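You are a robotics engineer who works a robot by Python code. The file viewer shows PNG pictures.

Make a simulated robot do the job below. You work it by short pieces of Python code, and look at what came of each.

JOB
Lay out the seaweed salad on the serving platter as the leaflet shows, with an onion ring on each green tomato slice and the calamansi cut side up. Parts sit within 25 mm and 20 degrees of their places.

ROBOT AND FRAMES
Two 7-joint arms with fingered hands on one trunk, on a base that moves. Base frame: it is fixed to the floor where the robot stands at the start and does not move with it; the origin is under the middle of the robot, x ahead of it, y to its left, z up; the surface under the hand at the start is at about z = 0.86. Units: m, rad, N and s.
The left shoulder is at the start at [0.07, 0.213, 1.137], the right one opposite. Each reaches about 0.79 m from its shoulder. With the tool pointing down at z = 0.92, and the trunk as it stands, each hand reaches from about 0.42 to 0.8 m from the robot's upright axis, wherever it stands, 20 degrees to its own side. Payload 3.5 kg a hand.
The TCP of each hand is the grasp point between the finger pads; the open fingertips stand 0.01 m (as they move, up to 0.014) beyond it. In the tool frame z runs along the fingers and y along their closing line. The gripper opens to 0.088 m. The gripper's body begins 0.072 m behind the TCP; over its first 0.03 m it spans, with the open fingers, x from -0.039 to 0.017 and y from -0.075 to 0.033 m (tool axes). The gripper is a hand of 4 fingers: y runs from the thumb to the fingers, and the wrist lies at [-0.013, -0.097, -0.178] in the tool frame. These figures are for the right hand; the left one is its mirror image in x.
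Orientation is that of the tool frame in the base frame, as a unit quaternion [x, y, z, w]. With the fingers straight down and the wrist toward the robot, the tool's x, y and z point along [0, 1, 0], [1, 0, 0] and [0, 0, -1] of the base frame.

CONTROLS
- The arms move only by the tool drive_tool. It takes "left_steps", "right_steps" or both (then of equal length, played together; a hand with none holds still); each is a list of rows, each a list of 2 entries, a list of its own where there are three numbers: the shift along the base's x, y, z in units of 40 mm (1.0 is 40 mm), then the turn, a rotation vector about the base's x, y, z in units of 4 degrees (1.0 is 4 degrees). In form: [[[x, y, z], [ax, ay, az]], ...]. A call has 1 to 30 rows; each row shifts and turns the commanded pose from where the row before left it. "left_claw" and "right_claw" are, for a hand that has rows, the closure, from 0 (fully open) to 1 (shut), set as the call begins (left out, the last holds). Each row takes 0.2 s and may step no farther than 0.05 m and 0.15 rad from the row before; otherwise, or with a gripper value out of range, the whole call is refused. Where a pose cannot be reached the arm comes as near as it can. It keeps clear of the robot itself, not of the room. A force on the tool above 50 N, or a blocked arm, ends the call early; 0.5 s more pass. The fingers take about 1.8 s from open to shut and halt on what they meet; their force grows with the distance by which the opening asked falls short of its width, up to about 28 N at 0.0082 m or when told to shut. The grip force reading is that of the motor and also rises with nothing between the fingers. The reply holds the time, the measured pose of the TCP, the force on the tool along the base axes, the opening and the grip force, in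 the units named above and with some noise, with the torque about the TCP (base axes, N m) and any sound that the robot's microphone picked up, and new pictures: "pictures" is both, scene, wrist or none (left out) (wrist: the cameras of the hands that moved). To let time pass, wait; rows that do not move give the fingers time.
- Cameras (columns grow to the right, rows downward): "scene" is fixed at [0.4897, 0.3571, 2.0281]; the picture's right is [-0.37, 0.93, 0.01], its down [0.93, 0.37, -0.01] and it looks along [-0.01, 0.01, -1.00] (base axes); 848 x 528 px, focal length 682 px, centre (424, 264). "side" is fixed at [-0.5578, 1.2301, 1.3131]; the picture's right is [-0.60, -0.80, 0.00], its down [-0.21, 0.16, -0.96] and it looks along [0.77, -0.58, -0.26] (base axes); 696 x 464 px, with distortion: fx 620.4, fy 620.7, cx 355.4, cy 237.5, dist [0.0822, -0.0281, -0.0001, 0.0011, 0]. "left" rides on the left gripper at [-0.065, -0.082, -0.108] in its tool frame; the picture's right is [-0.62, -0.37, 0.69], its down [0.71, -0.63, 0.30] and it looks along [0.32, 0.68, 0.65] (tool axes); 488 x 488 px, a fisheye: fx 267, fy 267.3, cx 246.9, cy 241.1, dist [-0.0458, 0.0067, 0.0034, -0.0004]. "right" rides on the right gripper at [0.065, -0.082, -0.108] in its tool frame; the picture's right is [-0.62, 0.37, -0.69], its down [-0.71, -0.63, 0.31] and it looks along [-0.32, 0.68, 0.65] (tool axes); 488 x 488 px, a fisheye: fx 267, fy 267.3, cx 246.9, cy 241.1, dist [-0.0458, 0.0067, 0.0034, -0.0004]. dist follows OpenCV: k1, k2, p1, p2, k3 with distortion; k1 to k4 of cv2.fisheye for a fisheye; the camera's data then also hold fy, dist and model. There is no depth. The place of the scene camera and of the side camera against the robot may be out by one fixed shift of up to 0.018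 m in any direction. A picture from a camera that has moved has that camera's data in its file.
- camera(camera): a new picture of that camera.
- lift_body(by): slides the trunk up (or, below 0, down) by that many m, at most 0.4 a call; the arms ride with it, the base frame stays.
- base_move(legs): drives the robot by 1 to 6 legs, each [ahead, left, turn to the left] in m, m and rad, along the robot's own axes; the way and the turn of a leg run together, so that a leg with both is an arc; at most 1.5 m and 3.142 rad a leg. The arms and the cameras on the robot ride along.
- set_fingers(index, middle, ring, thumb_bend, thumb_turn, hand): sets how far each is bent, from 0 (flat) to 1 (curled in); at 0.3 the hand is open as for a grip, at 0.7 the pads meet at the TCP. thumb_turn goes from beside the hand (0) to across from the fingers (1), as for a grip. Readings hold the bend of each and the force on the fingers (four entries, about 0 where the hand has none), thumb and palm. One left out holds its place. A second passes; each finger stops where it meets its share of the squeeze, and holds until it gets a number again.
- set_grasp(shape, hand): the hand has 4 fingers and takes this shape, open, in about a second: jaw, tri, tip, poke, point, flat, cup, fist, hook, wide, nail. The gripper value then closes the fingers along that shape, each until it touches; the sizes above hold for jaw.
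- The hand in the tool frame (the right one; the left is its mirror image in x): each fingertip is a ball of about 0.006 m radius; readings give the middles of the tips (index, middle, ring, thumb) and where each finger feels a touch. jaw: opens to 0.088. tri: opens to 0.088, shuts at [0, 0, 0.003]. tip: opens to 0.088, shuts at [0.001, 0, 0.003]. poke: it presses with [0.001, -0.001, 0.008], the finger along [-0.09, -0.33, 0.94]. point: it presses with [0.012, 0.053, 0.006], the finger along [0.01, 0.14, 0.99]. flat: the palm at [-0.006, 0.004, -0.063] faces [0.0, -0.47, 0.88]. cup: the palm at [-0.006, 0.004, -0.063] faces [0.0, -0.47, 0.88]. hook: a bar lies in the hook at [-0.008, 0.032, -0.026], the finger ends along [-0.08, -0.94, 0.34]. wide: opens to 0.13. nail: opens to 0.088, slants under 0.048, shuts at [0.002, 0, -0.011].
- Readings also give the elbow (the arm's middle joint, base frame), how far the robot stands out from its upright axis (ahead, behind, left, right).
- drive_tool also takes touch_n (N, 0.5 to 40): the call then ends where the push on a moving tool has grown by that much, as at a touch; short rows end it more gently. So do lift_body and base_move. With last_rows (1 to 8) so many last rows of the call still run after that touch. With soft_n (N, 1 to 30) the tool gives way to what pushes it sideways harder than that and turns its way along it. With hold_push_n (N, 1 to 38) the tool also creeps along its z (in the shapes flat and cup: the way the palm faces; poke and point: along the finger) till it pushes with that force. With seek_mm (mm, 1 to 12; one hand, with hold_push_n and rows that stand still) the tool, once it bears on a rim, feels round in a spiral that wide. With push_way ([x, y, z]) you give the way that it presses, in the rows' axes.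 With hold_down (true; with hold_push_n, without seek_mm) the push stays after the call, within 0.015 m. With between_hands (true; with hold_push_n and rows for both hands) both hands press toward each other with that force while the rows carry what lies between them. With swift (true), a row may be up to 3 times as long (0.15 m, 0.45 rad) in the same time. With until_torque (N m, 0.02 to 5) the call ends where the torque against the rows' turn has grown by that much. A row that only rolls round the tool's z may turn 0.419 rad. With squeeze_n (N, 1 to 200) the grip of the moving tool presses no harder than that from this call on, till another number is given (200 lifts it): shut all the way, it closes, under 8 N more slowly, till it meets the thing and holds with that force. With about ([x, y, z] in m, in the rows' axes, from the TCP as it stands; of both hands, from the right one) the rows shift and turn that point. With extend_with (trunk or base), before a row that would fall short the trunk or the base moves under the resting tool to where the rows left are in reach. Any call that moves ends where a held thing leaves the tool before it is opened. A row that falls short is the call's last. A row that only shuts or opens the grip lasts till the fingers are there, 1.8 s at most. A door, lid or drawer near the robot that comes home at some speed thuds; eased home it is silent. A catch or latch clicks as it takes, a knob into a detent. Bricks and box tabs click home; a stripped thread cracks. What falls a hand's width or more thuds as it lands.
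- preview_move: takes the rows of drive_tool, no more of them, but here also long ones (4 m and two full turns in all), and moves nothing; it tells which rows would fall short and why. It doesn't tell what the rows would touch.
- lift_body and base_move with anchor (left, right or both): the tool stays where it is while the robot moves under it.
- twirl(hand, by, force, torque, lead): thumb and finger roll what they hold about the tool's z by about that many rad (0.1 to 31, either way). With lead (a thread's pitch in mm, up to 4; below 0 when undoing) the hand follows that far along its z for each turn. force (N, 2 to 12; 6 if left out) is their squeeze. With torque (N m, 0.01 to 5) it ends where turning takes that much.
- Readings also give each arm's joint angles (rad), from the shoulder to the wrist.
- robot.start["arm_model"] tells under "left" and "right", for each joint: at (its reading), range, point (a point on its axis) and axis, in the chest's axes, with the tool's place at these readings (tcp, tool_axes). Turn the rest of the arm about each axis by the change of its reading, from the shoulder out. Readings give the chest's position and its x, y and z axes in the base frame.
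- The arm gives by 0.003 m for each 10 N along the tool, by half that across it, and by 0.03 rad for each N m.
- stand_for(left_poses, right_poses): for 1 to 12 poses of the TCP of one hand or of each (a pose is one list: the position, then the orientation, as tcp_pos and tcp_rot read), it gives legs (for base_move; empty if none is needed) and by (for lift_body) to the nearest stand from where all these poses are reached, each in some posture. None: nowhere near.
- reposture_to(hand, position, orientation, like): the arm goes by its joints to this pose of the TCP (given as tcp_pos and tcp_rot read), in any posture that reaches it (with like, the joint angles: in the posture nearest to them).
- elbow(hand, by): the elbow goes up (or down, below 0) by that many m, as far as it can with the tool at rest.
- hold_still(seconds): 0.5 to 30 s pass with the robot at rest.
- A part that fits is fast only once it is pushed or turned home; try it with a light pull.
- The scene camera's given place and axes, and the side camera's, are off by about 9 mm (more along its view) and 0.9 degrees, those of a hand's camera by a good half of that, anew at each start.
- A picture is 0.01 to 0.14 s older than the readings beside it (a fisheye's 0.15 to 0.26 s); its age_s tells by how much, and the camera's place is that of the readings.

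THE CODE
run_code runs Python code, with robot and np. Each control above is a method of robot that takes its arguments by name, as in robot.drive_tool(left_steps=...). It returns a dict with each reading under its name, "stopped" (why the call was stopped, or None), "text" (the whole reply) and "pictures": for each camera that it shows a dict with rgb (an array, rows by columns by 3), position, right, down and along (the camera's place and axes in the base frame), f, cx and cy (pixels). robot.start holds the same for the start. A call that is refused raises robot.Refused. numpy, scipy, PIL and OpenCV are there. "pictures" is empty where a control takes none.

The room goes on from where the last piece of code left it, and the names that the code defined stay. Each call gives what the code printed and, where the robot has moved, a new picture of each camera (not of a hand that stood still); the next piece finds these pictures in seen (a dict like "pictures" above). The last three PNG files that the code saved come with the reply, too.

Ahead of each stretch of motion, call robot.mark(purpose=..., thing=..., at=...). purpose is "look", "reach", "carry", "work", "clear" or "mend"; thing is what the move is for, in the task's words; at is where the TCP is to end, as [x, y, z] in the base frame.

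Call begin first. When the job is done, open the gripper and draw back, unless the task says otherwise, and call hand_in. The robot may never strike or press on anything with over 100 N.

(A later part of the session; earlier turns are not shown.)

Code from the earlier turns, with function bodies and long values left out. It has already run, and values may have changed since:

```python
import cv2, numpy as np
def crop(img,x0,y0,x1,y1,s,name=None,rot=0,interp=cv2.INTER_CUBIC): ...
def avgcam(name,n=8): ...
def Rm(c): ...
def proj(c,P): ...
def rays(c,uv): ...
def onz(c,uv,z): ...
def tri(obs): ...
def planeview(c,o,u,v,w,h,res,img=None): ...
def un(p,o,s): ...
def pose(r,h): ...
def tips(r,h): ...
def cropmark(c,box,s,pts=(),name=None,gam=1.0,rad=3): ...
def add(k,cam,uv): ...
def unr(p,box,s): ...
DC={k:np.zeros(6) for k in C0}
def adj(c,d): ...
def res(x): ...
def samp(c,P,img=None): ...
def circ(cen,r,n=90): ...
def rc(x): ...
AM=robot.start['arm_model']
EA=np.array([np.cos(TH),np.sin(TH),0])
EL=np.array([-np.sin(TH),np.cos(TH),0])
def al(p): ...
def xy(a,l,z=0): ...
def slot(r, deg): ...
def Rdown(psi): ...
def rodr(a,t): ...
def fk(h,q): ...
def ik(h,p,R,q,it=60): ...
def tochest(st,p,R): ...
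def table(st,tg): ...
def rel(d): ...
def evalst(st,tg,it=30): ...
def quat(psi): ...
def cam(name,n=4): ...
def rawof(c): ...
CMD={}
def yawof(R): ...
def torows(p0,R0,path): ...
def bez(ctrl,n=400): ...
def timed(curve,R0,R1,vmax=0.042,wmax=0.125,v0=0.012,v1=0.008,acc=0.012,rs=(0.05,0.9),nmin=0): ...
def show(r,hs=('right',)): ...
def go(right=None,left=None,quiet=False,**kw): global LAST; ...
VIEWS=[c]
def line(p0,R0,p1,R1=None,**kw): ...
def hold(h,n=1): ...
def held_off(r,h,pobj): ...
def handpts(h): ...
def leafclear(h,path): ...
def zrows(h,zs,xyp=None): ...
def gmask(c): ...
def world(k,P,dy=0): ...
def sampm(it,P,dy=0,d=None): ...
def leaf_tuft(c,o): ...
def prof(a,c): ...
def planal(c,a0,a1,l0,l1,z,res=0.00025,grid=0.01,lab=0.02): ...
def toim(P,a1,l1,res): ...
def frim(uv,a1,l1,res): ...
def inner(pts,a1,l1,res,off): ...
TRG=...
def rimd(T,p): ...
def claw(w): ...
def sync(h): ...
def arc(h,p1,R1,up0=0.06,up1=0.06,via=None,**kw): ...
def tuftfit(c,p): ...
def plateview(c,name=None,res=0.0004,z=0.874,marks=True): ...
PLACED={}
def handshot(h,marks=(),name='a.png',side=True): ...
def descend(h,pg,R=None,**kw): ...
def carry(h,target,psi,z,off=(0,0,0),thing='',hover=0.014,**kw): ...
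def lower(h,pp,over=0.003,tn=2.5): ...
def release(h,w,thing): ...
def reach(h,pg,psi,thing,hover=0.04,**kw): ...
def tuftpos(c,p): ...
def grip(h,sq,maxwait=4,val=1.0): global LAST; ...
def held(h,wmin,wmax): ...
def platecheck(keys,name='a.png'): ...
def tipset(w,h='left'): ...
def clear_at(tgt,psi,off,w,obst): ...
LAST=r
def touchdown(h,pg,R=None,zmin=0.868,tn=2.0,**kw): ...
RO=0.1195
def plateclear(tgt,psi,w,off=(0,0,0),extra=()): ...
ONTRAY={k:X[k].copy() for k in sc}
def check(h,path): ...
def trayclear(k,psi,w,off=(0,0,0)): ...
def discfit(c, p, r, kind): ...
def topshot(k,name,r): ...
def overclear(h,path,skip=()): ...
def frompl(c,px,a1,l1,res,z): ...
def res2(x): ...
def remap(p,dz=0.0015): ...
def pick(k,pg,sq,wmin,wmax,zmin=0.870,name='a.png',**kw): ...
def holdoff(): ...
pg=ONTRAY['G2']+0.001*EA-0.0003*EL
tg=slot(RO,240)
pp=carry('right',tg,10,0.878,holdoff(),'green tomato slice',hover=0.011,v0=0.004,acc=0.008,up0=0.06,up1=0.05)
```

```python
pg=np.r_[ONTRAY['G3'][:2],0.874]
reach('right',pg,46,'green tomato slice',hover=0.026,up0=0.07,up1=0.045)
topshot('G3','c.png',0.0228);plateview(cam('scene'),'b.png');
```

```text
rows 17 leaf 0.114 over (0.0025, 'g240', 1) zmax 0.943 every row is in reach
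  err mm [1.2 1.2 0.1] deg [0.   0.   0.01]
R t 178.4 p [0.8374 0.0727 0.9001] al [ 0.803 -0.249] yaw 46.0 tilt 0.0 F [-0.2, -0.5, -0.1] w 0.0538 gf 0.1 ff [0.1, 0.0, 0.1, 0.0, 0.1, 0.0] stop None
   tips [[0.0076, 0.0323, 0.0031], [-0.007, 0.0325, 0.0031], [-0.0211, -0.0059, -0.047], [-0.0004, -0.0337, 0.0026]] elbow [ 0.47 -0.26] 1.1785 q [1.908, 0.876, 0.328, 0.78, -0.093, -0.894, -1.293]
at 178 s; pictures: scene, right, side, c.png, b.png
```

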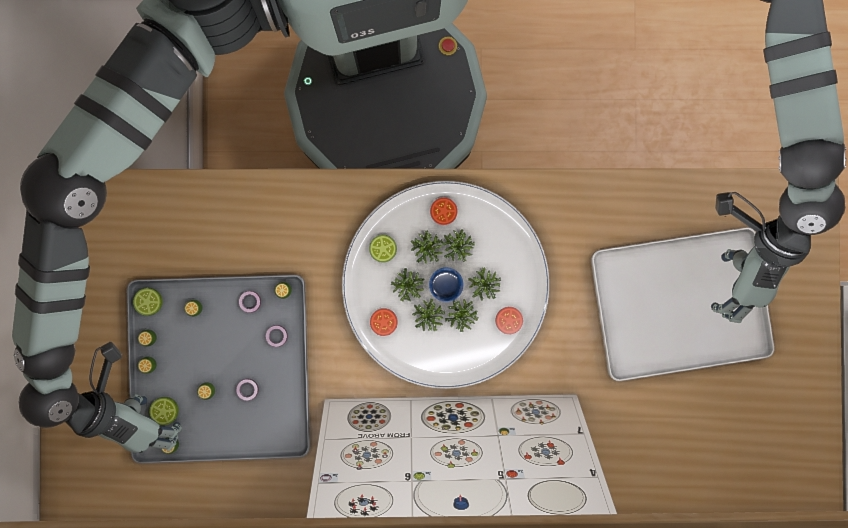

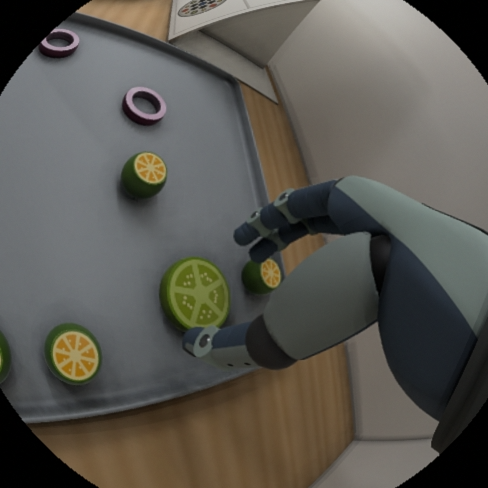

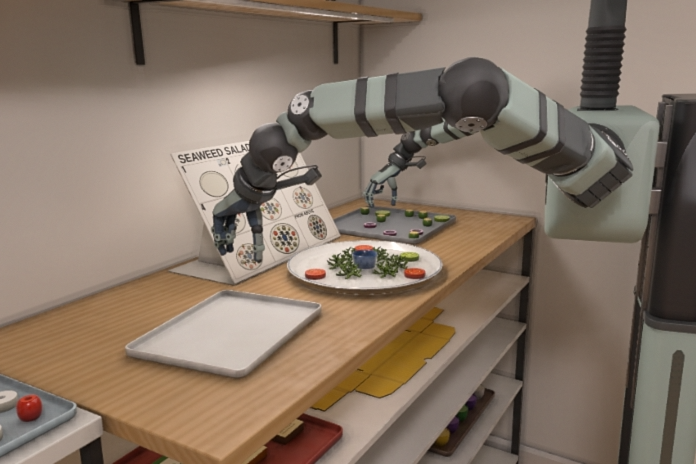

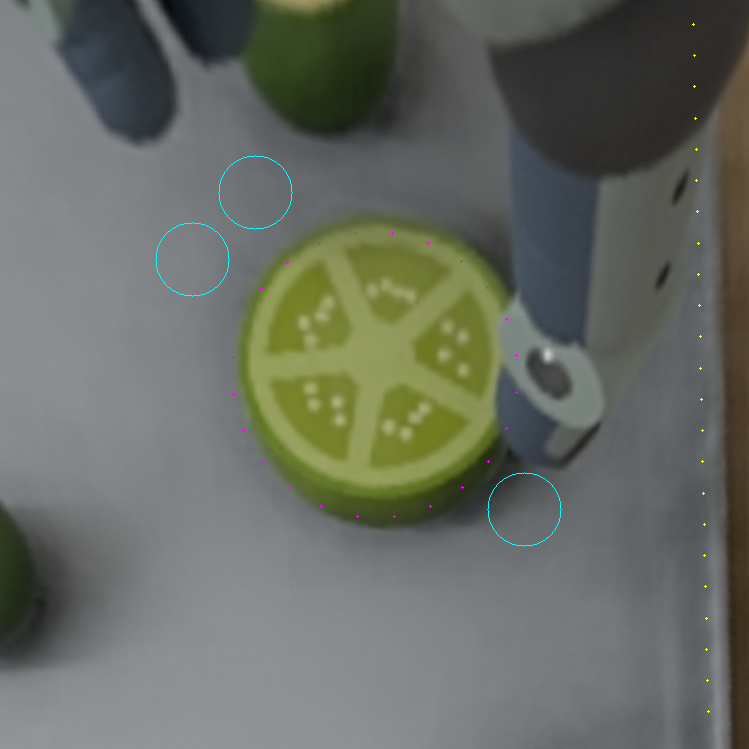

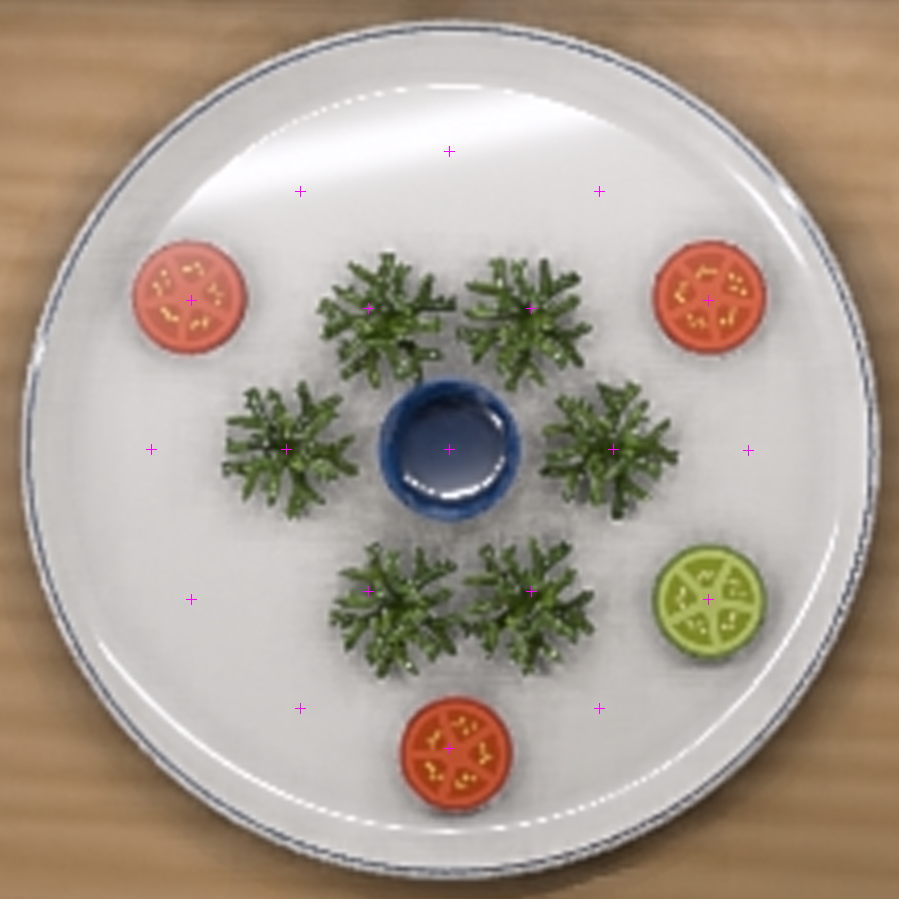

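```python
pg=ONTRAY['G3']+0.0015*EA-0.0003*EL
pick('G3',pg,3,0.03,0.048)
tg=slot(RO,0)
print(plateclear(tg,60,0.055))
pp=carry('right',tg,60,0.878,holdoff(),'green tomato slice',hover=0.011,v0=0.004,acc=0.008,up0=0.06,up1=0.055,via=[xy(0.76,-0.17,0.95),xy(0.68,0.08,0.96)])
c=handshot('right',[],'b.png')
assert held('right',0.028,0.048)
lower('right',pp,tn=2);release('right',0.053,'green tomato slice')
PLACED['g0']=tg+[0,0,0.009]
print([trayclear('G1',psi,0.052) for psi in range(30,56,4)])
# G1 in the earlier close view
c=VIEWS[-1];c=adj(rawof(c),DC['right'])
```

```text
down [0.8371 0.0706 0.8735] dxy [-0.6 -1.2] F [-0.4, -0.2, 1.4] ff [0.0, 1.4, 0.0, 0.0, 0.1, 0.0] w 0.0539 stopped in row 9 (ri tip z [0.8705 0.8705 0.9205 0.8708]
R t 182.4 p [0.8364 0.0714 0.8735] al [ 0.801 -0.25 ] yaw 46.0 tilt 0.1 F [-0.8, 0.2, 1.7] w 0.0398 gf 2.9 ff [1.5, 2.0, 0.0, 0.0, 3.6, 0.0] stop None
   tips [[0.0061, 0.0232, 0.0034], [-0.0065, 0.0243, 0.003], [-0.0211, -0.0064, -0.0502], [-0.0004, -0.0282, 0.0018]] elbow [ 0.47 -0.26] 1.1619 q [1.81, 0.878, 0.377, 0.742, -0.131, -0.873, -1.29]
   waits 1 touch [[0.0053, 0.021, 0.0039], [-0.0079, 0.021, 0.0061], None, [0.0016, -0.0256, 0.0051]]
(60, 20.4, 's330', 145)
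rows 18 leaf 0.027 over (0.0133, 'K6', 0) zmax 0.946 every row is in reach
  err mm [ 0.1  1.8 -0.6] deg [0.14 0.34 0.23]
R t 187.2 p [0.584  0.4743 0.8884] al [0.72  0.218] yaw 60.2 tilt 0.4 F [0.6, 0.4, 0.2] w 0.0385 gf 3.0 ff [0.6, 1.0, 0.0, 0.1, 1.7, 0.0] stop None
   tips [[0.007, 0.0225, 0.0027], [-0.0072, 0.0228, 0.0028], [-0.0209, -0.0048, -0.051], [0.0002, -0.0266, 0.0022]] elbow [ 0.51 -0.05] 1.2377 q [1.986, 0.133, 0.557, 1.304, 0.103, -0.264, -0.867]
   touch [[0.0059, 0.0185, 0.0034], [-0.0068, 0.0192, 0.0037], None, [0.001, -0.0219, 0.0032]]
lowered [0.5837 0.4711 0.8781] dxy [-0.2 -1.4  0.1] F [0.6, -0.2, -0.5] ff [0.7, 1.3, 0.1, 0.0, 1.9, 0.0] w 0.0384 stopped in row 5 (ri
released w 0.05 ff [0.1, 0.1, 0.0, 0.0, 0.0, 0.0] [0.5837 0.4711 0.8782]
[(30, -1.4, 'rim'), (34, -0.2, 'rim'), (38, 1.0, 'rim'), (42, 2.5, 'rim'), (46, 1.9, 'rim'), (50, 0.4, 'rim'), (54, -1.1, 'rim')]
at 190 s; pictures: scene, right, side, a.png, b.png
```

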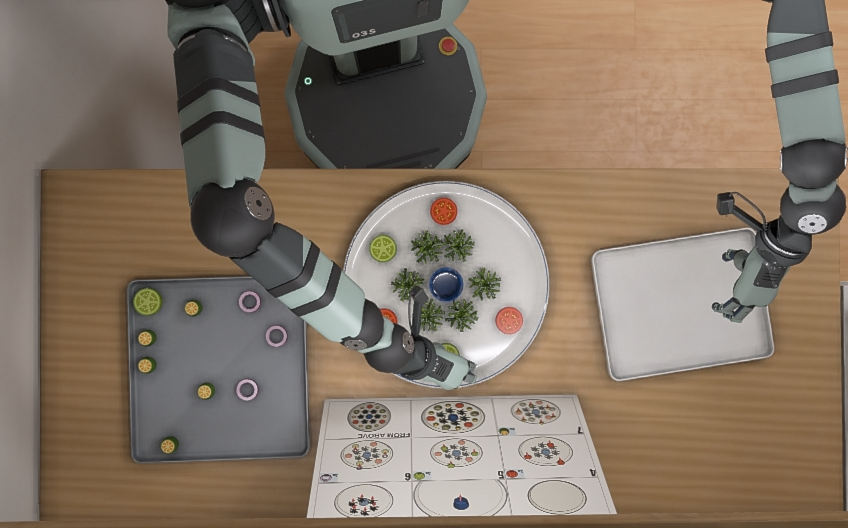

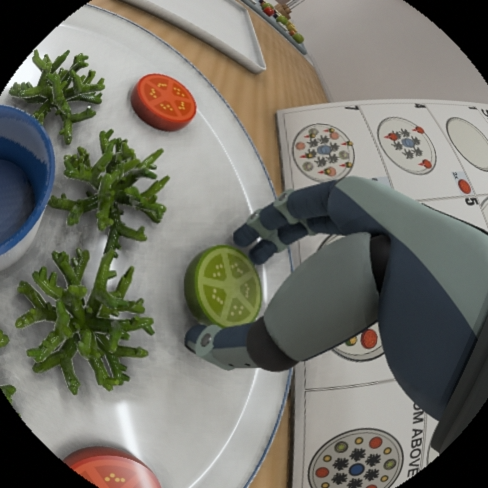

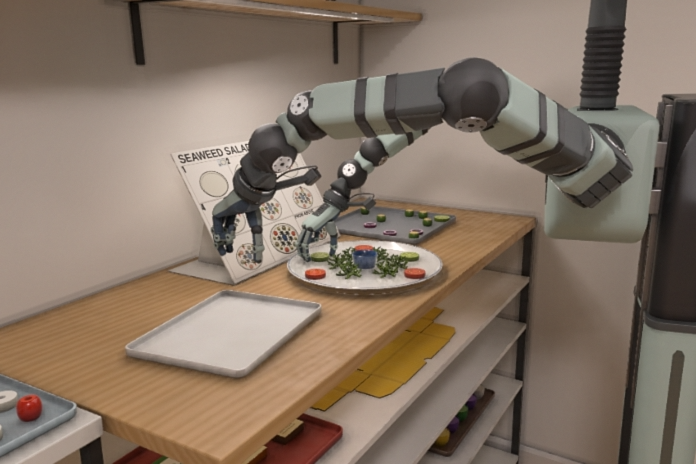

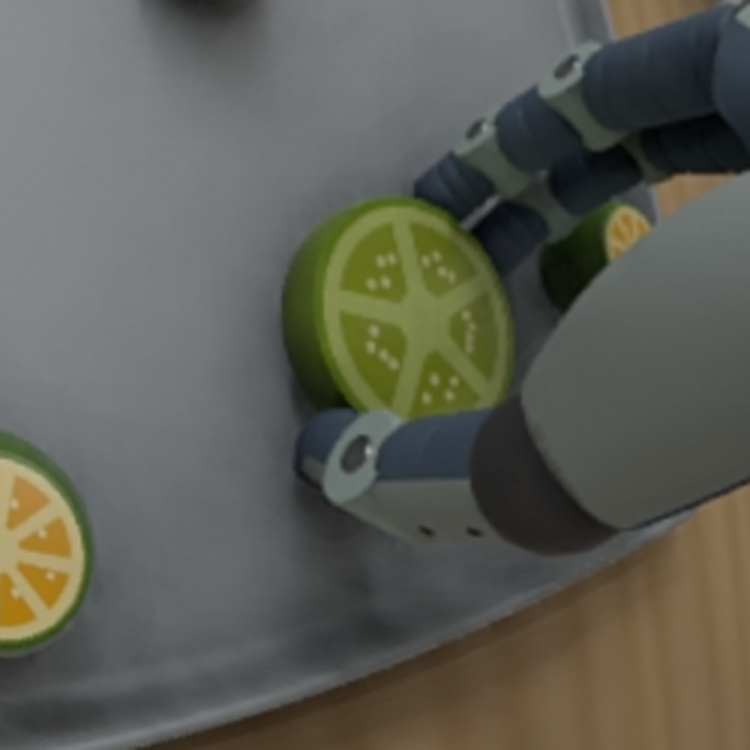

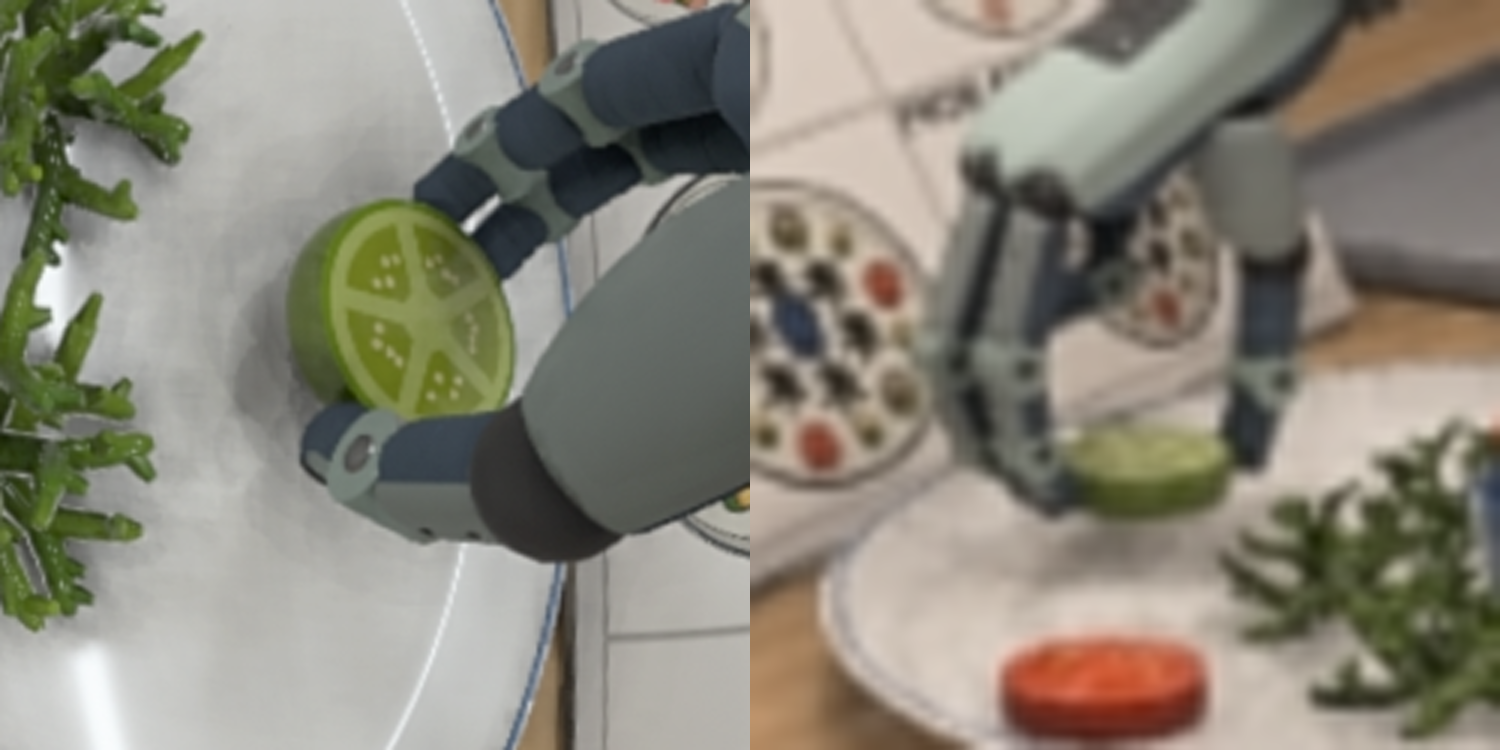

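```python
# worst case for the elbow at the wall
ch=np.array(LAST['chest position']);Rc=np.array(LAST['chest axes']).T
sh=ch+Rc@AM['right']['P'][1];Rk=Rdown(rel(43));wr=np.r_[ONTRAY['G1'][:2],0.885]+Rk@np.array([-0.013,-0.097,-0.178])
L1=np.linalg.norm(AM['right']['P'][3]-AM['right']['P'][1]);L2=np.linalg.norm(AM['right']['P'][5]-AM['right']['P'][3]);D=np.linalg.norm(wr-sh);e=(wr-sh)/D
x_=(L1**2-L2**2+D**2)/(2*D);rho=np.sqrt(L1**2-x_**2);print('worst elbow l',(sh+x_*e)@EL-rho*np.sqrt(1-(e@EL)**2),'wall -0.443')
pg=np.r_[ONTRAY['G1'][:2],0.874]
sync('right');path=arc('right',pg+[0,0,0.026],Rk,up0=0.075,up1=0.045,v0=0.006)
SKIP=['g0'];check('right',path);SKIP=[]
print([((p-CMD['right'][0])*1000).round(1) for p,R in path[:3]])
robot.mark(purpose='reach',thing='green tomato slice',at=pg.round(3).tolist())
go(right=path)
topshot('G1','c.png',0.0228);plateview(cam('scene'),'b.png');
```

```text
worst elbow l -0.37675855475626513 wall -0.443
rows 18 leaf 0.026 over (0.0147, 'G1', 17) zmax 0.948 every row is in reach
[array([ 0.1, -0.3,  5.9]), array([ 0.7, -3.8, 20.1]), array([  3.6, -18.5,  37.9])]
  err mm [ 0.6 -0.  -0. ] deg [-0.25 -0.06 -0.49]
R t 195.0 p [ 0.6799 -0.0201  0.9   ] al [ 0.622 -0.276] yaw 42.5 tilt 0.3 F [-0.8, 0.1, 0.6] w 0.05 gf 0.0 ff [0.0, 0.0, 0.0, 0.1, 0.1, 0.0] stop None
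   tips [[0.0065, 0.0314, 0.0032], [-0.0073, 0.0315, 0.0031], [-0.0216, -0.0064, -0.0475], [0.0, -0.0331, 0.002]] elbow [ 0.37 -0.3 ] 1.2967 q [2.761, 0.859, -0.714, 1.74, -0.391, -0.456, -1.349]
at 195 s; pictures: scene, right, side, c.png, b.png
```

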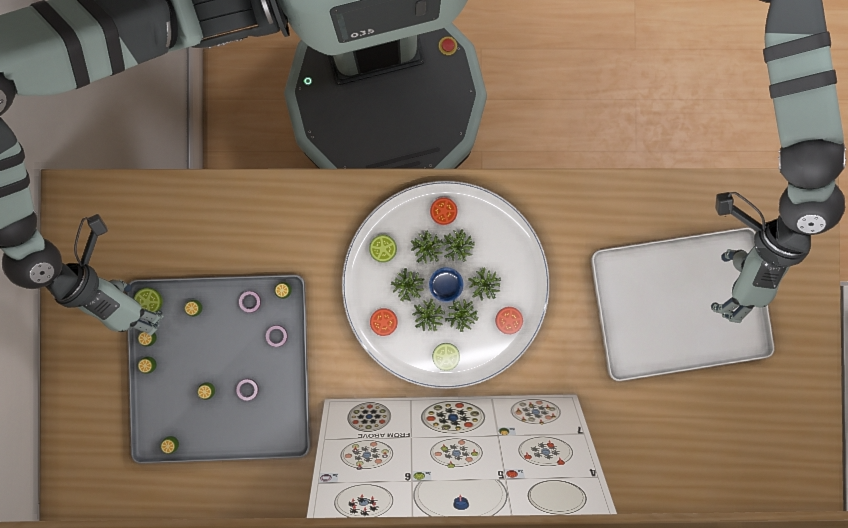

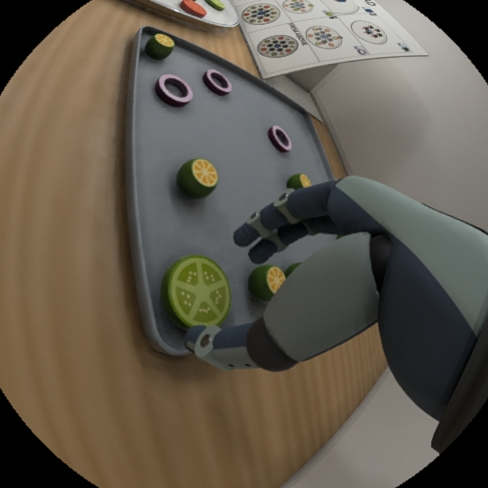

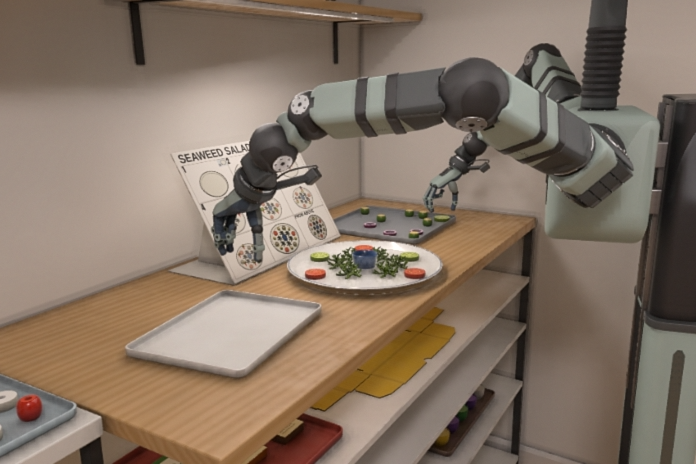

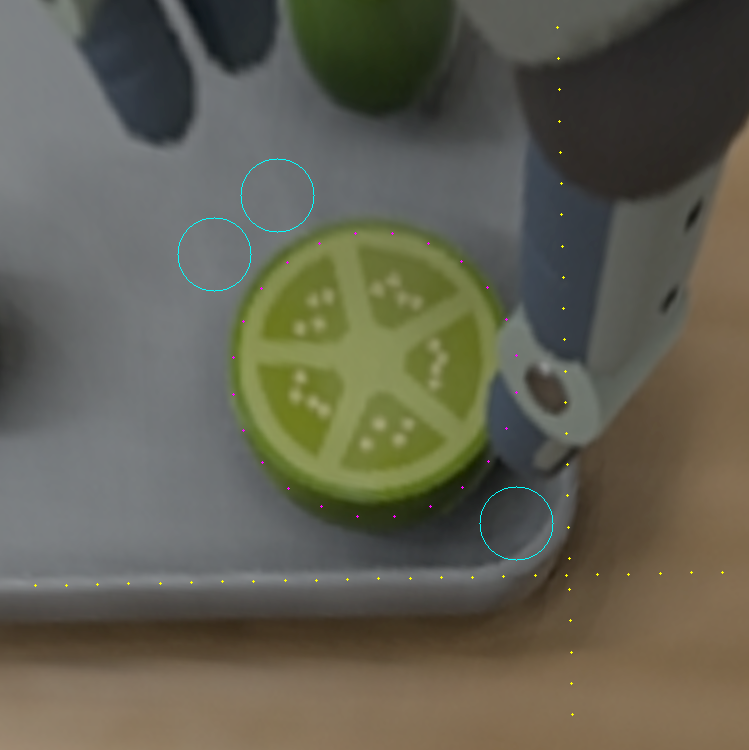

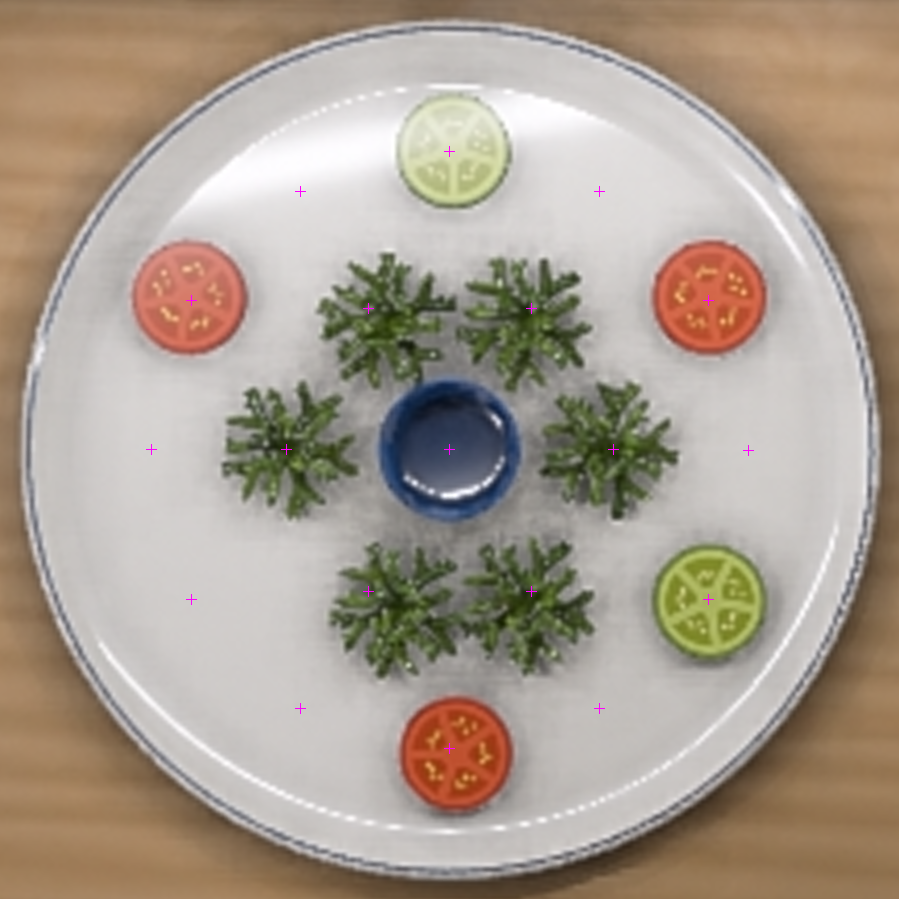

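```python
p,R=pose(LAST,'right');pg=p+0.003*R[:,1]
touchdown('right',pg,zmin=0.870)
handshot('right',[],'a.png',side=False);print([round(rimd(TRG,q),4) for q in tips(LAST,'right')])
if pose(LAST,'right')[0][2]<0.876:
    grip('right',3);handshot('right',[],'b.png',side=False)
```

```text
down [ 0.682  -0.0162  0.8732] dxy [0.8 1.2] F [0.2, -1.4, 2.8] ff [0.2, 1.5, 0.1, 0.0, 0.1, 0.0] w 0.0521 stopped in row 9 (ri tip z [0.869  0.8701 0.9208 0.8713]
[np.float64(0.0562), np.float64(0.0482), np.float64(0.0126), np.float64(0.011)]
R t 198.4 p [ 0.6817 -0.0175  0.8738] al [ 0.625 -0.274] yaw 42.6 tilt 0.3 F [0.8, 0.5, 2.1] w 0.0407 gf 3.1 ff [1.5, 2.2, 0.1, 0.0, 1.6, 0.0] stop None
   tips [[0.007, 0.0266, 0.003], [-0.0064, 0.027, 0.0028], [-0.0216, -0.0064, -0.0475], [-0.0001, -0.0268, 0.0036]] elbow [ 0.38 -0.3 ] 1.2811 q [2.679, 0.908, -0.66, 1.716, -0.393, -0.414, -1.375]
   waits 0 touch [[0.0082, 0.0247, 0.0063], [-0.0078, 0.0258, 0.0078], None, [0.0001, -0.0212, 0.0026]]
at 198 s; pictures: scene, right, side, a.png, b.png
```

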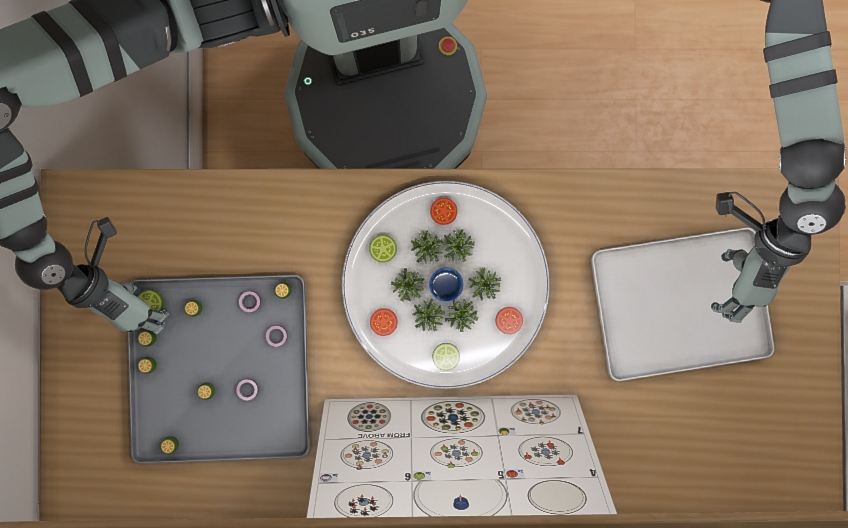

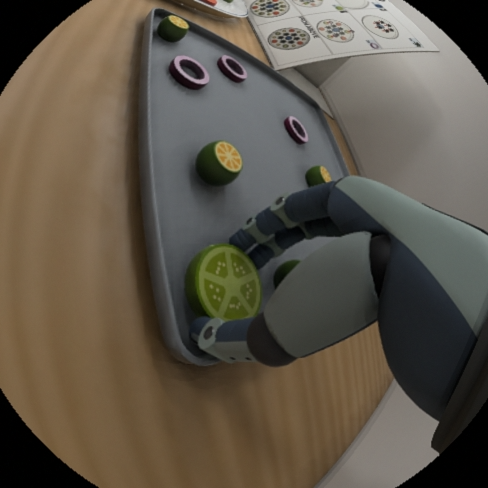

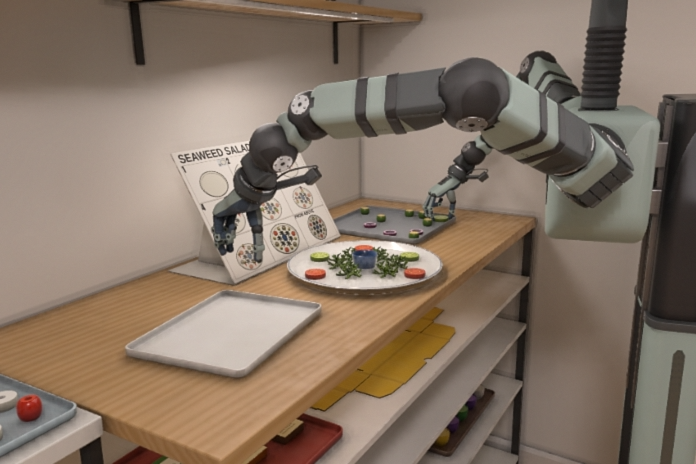

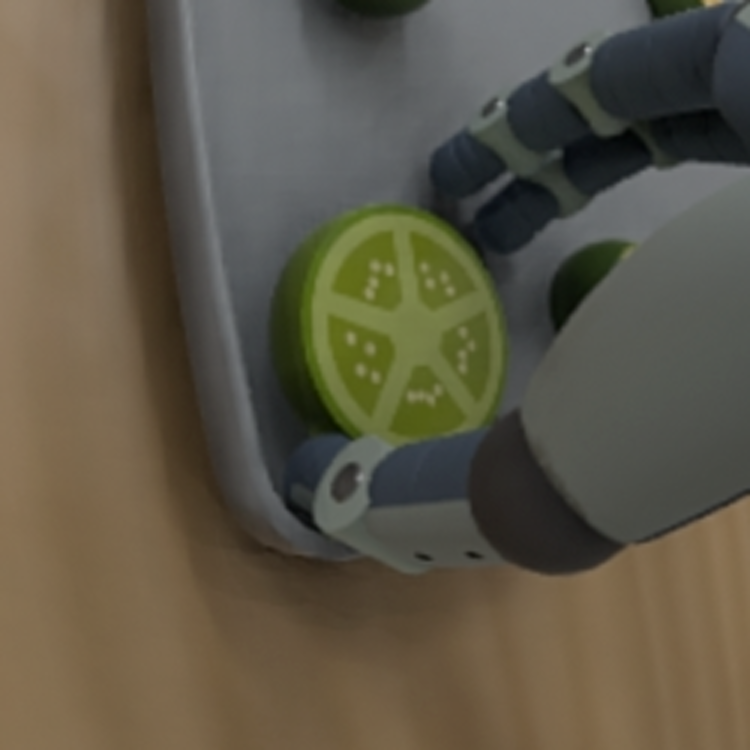

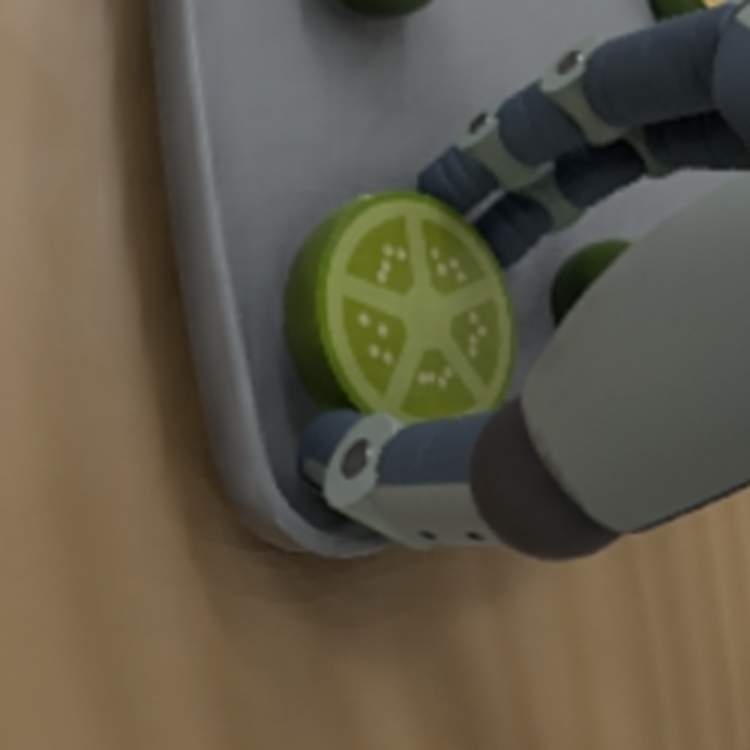

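```python
assert held('right',0.03,0.048);ONTRAY.pop('G1')
tg=slot(RO,120)
print(plateclear(tg,45,0.055))
pp=carry('right',tg,45,0.878,holdoff(),'green tomato slice',hover=0.011,v0=0.004,acc=0.008,up0=0.065,up1=0.085)
c=handshot('right',[],'b.png')
assert held('right',0.028,0.048)
lower('right',pp,tn=2);release('right',0.053,'green tomato slice')
PLACED['g120']=tg+[0,0,0.009]
for k in ('O1','O2','O3'): print(k,[trayclear(k,psi,0.046) for psi in range(0,71,10)])
```

```text
(45, 29.5, 's150', 138)
rows 22 leaf 0.173 over (0.0136, 's90', 19) zmax 0.964 every row is in reach
  err mm [-1.2  0.3 -1.3] deg [-0.27 -0.18 -0.16]
R t 203.9 p [0.3772 0.4988 0.8877] al [0.538 0.319] yaw 44.8 tilt 0.3 F [0.5, 0.9, 0.7] w 0.0377 gf 3.2 ff [0.8, 1.4, 0.1, 0.1, 2.3, 0.0] stop None
   tips [[0.0075, 0.0253, 0.0033], [-0.0078, 0.0249, 0.0024], [-0.0213, -0.0052, -0.0511], [0.0, -0.0243, 0.0024]] elbow [0.45 0.05] 1.2844 q [2.168, -0.216, 0.831, 1.752, 0.531, 0.204, -0.145]
   touch [[0.0058, 0.0204, 0.0023], [-0.0062, 0.0202, 0.004], None, [0.0008, -0.0183, 0.0033]]
lowered [0.3787 0.4982 0.8771] dxy [ 0.3 -0.3 -0.9] F [-0.3, 0.1, 0.4] ff [0.8, 1.8, 0.1, 0.0, 2.3, 0.0] w 0.0377 stopped in row 5 (ri
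released w 0.0526 ff [0.0, 0.1, 0.0, 0.0, 0.1, 0.1] [0.3788 0.4982 0.8776]
O1 [(0, 3.5, 'rim'), (10, 3.8, 'rim'), (20, 5.0, 'rim'), (30, 7.1, 'rim'), (40, 9.9, 'rim'), (50, 13.4, 'rim'), (60, 17.5, 'rim'), (70, 14.4, 'K1')]
O2 [(0, 27.3, 'O1'), (10, 23.4, 'O1'), (20, 20.5, 'O1'), (30, 18.7, 'O1'), (40, 16.3, 'rim'), (50, 13.5, 'rim'), (60, 11.5, 'rim'), (70, 10.3, 'rim')]
O3 [(0, 46.5, 'K5'), (10, 48.4, 'K5'), (20, 43.4, 'K5'), (30, 38.4, 'K5'), (40, 33.4, 'K5'), (50, 28.6, 'K5'), (60, 24.4, 'K5'), (70, 21.0, 'K5')]
at 207 s; pictures: scene, right, side, b.png
```

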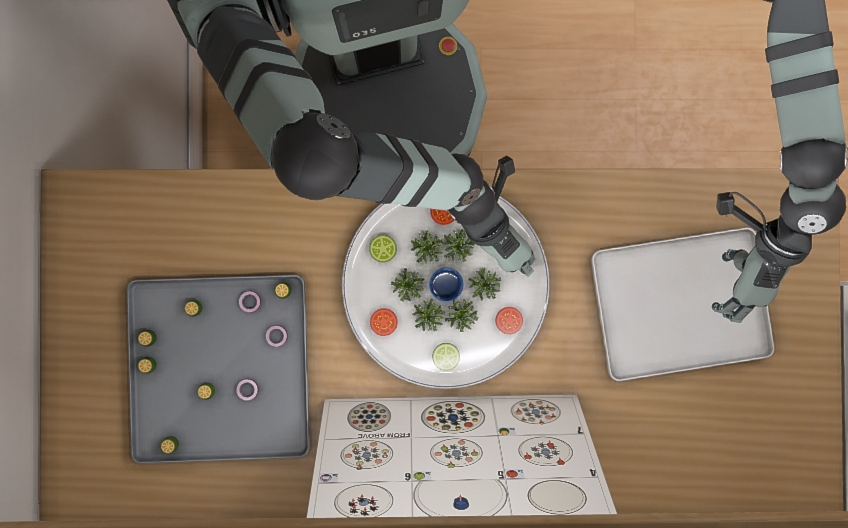

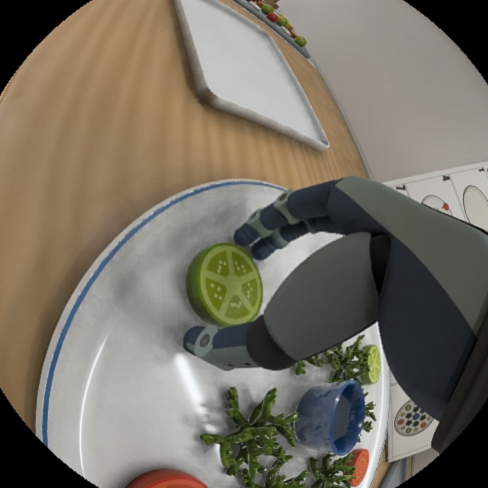

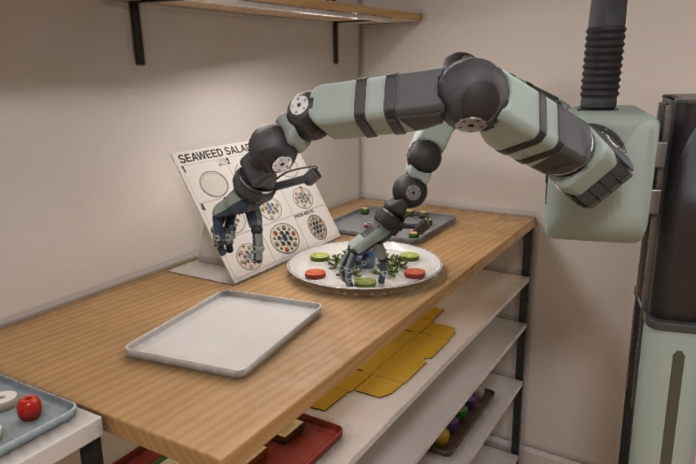

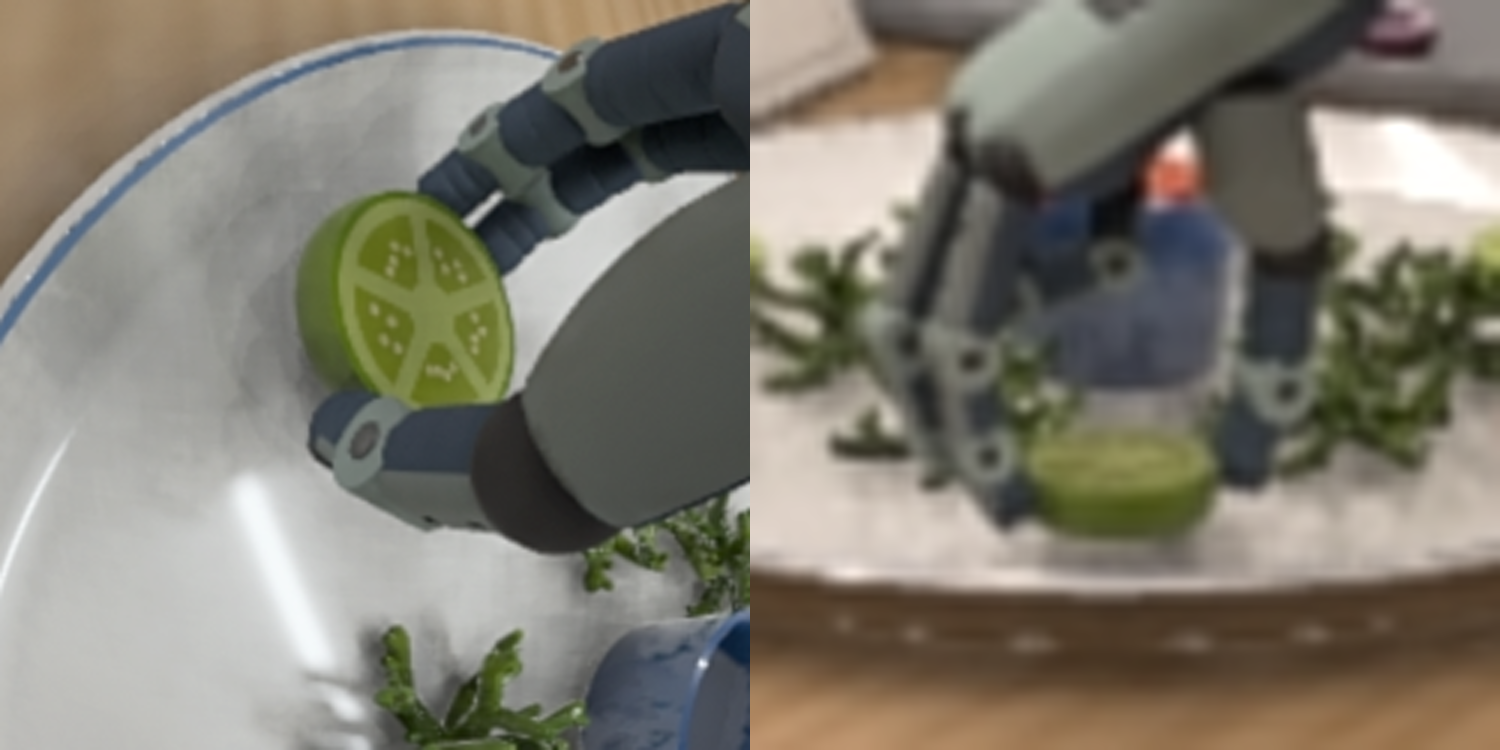

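```python
pg=np.r_[ONTRAY['O1'][:2],0.874]
reach('right',pg,40,'onion ring',hover=0.024,up0=0.085,up1=0.045)
topshot('O1','c.png',0.018);cs=cam('scene');plateview(cs,'b.png')
def slicepos(c,p):
    p=np.r_[p[:2],0.877]
    for it in range(3):
        im=planeview(c,p+0.03*EA+0.03*EL,-EL,-EA,.06,.06,0.00025).astype(float);mx=im.max(2);sat=(mx-im.min(2))/mx
        m=(sat>0.14).astype(np.float32);yy,xx=np.mgrid[:m.shape[0],:m.shape[1]];m*=np.hypot(xx-120,yy-120)<108
        p=p+(120-(m*yy).sum()/m.sum())*0.00025*EA+(120-(m*xx).sum()/m.sum())*0.00025*EL
    return p
for k in [k for k in PLACED if k[0] in 'rg']:
    p=slicepos(cs,PLACED[k]);PLACED[k]=p;print(k,((al(p)-al(slot(.1205,int(k[1:]))))*1000).round(1))
pg=ONTRAY['O1']+0.001*EA
touchdown('right',pg,zmin=0.870,right_claw=claw(0.045))
grip('right',2.5);handshot('right',[],'a.png');
```

```text
rows 17 leaf 0.148 over (0.0021, 'g120', 1) zmax 0.955 every row is in reach
  err mm [ 0.2 -0.1  0.4] deg [0.17 0.19 0.26]
R t 211.8 p [0.619  0.135  0.8984] al [ 0.624 -0.109] yaw 40.3 tilt 0.3 F [0.6, 0.1, -0.2] w 0.0525 gf 0.0 ff [0.0, 0.0, 0.0, 0.1, 0.0, 0.0] stop None
   tips [[0.0071, 0.0327, 0.0031], [-0.0071, 0.0331, 0.0035], [-0.0212, -0.0056, -0.0456], [0.0004, -0.0326, 0.0023]] elbow [ 0.37 -0.33] 1.2509 q [2.735, 1.094, -0.002, 2.091, 0.34, -0.014, -1.299]
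r60 [ 0.4 -0.3]
r300 [0.6 0.8]
r180 [-0.7 -2.4]
g240 [-0.3  0.9]
g0 [-9.6 -3. ]
g120 [ 1.1 -2.6]
down [0.6189 0.1362 0.8742] dxy [-0.8  0.8] F [-0.7, -0.6, -0.4] ff [0.0, 0.0, 0.0, 0.0, 0.0, 0.0] w 0.0451 stopped in row 8 (ri tip z [0.8712 0.8708 0.9197 0.8723]
R t 215.3 p [0.6188 0.1362 0.8746] al [ 0.624 -0.108] yaw 40.3 tilt 0.3 F [-0.2, 0.5, 0.5] w 0.0296 gf 2.4 ff [0.9, 0.9, 0.0, 0.1, 2.0, 0.0] stop None
   tips [[0.0075, 0.0206, 0.0032], [-0.0069, 0.0212, 0.0024], [-0.0207, -0.006, -0.0482], [-0.0004, -0.0228, 0.0042]] elbow [ 0.38 -0.32] 1.2391 q [2.623, 1.103, 0.026, 2.068, 0.281, 0.028, -1.332]
   waits 0 touch [[0.0059, 0.0159, 0.0023], [-0.0047, 0.0159, 0.0026], None, [-0.0001, -0.0196, 0.0035]]
at 215 s; pictures: scene, right, side, c.png, b.png, a.png
```

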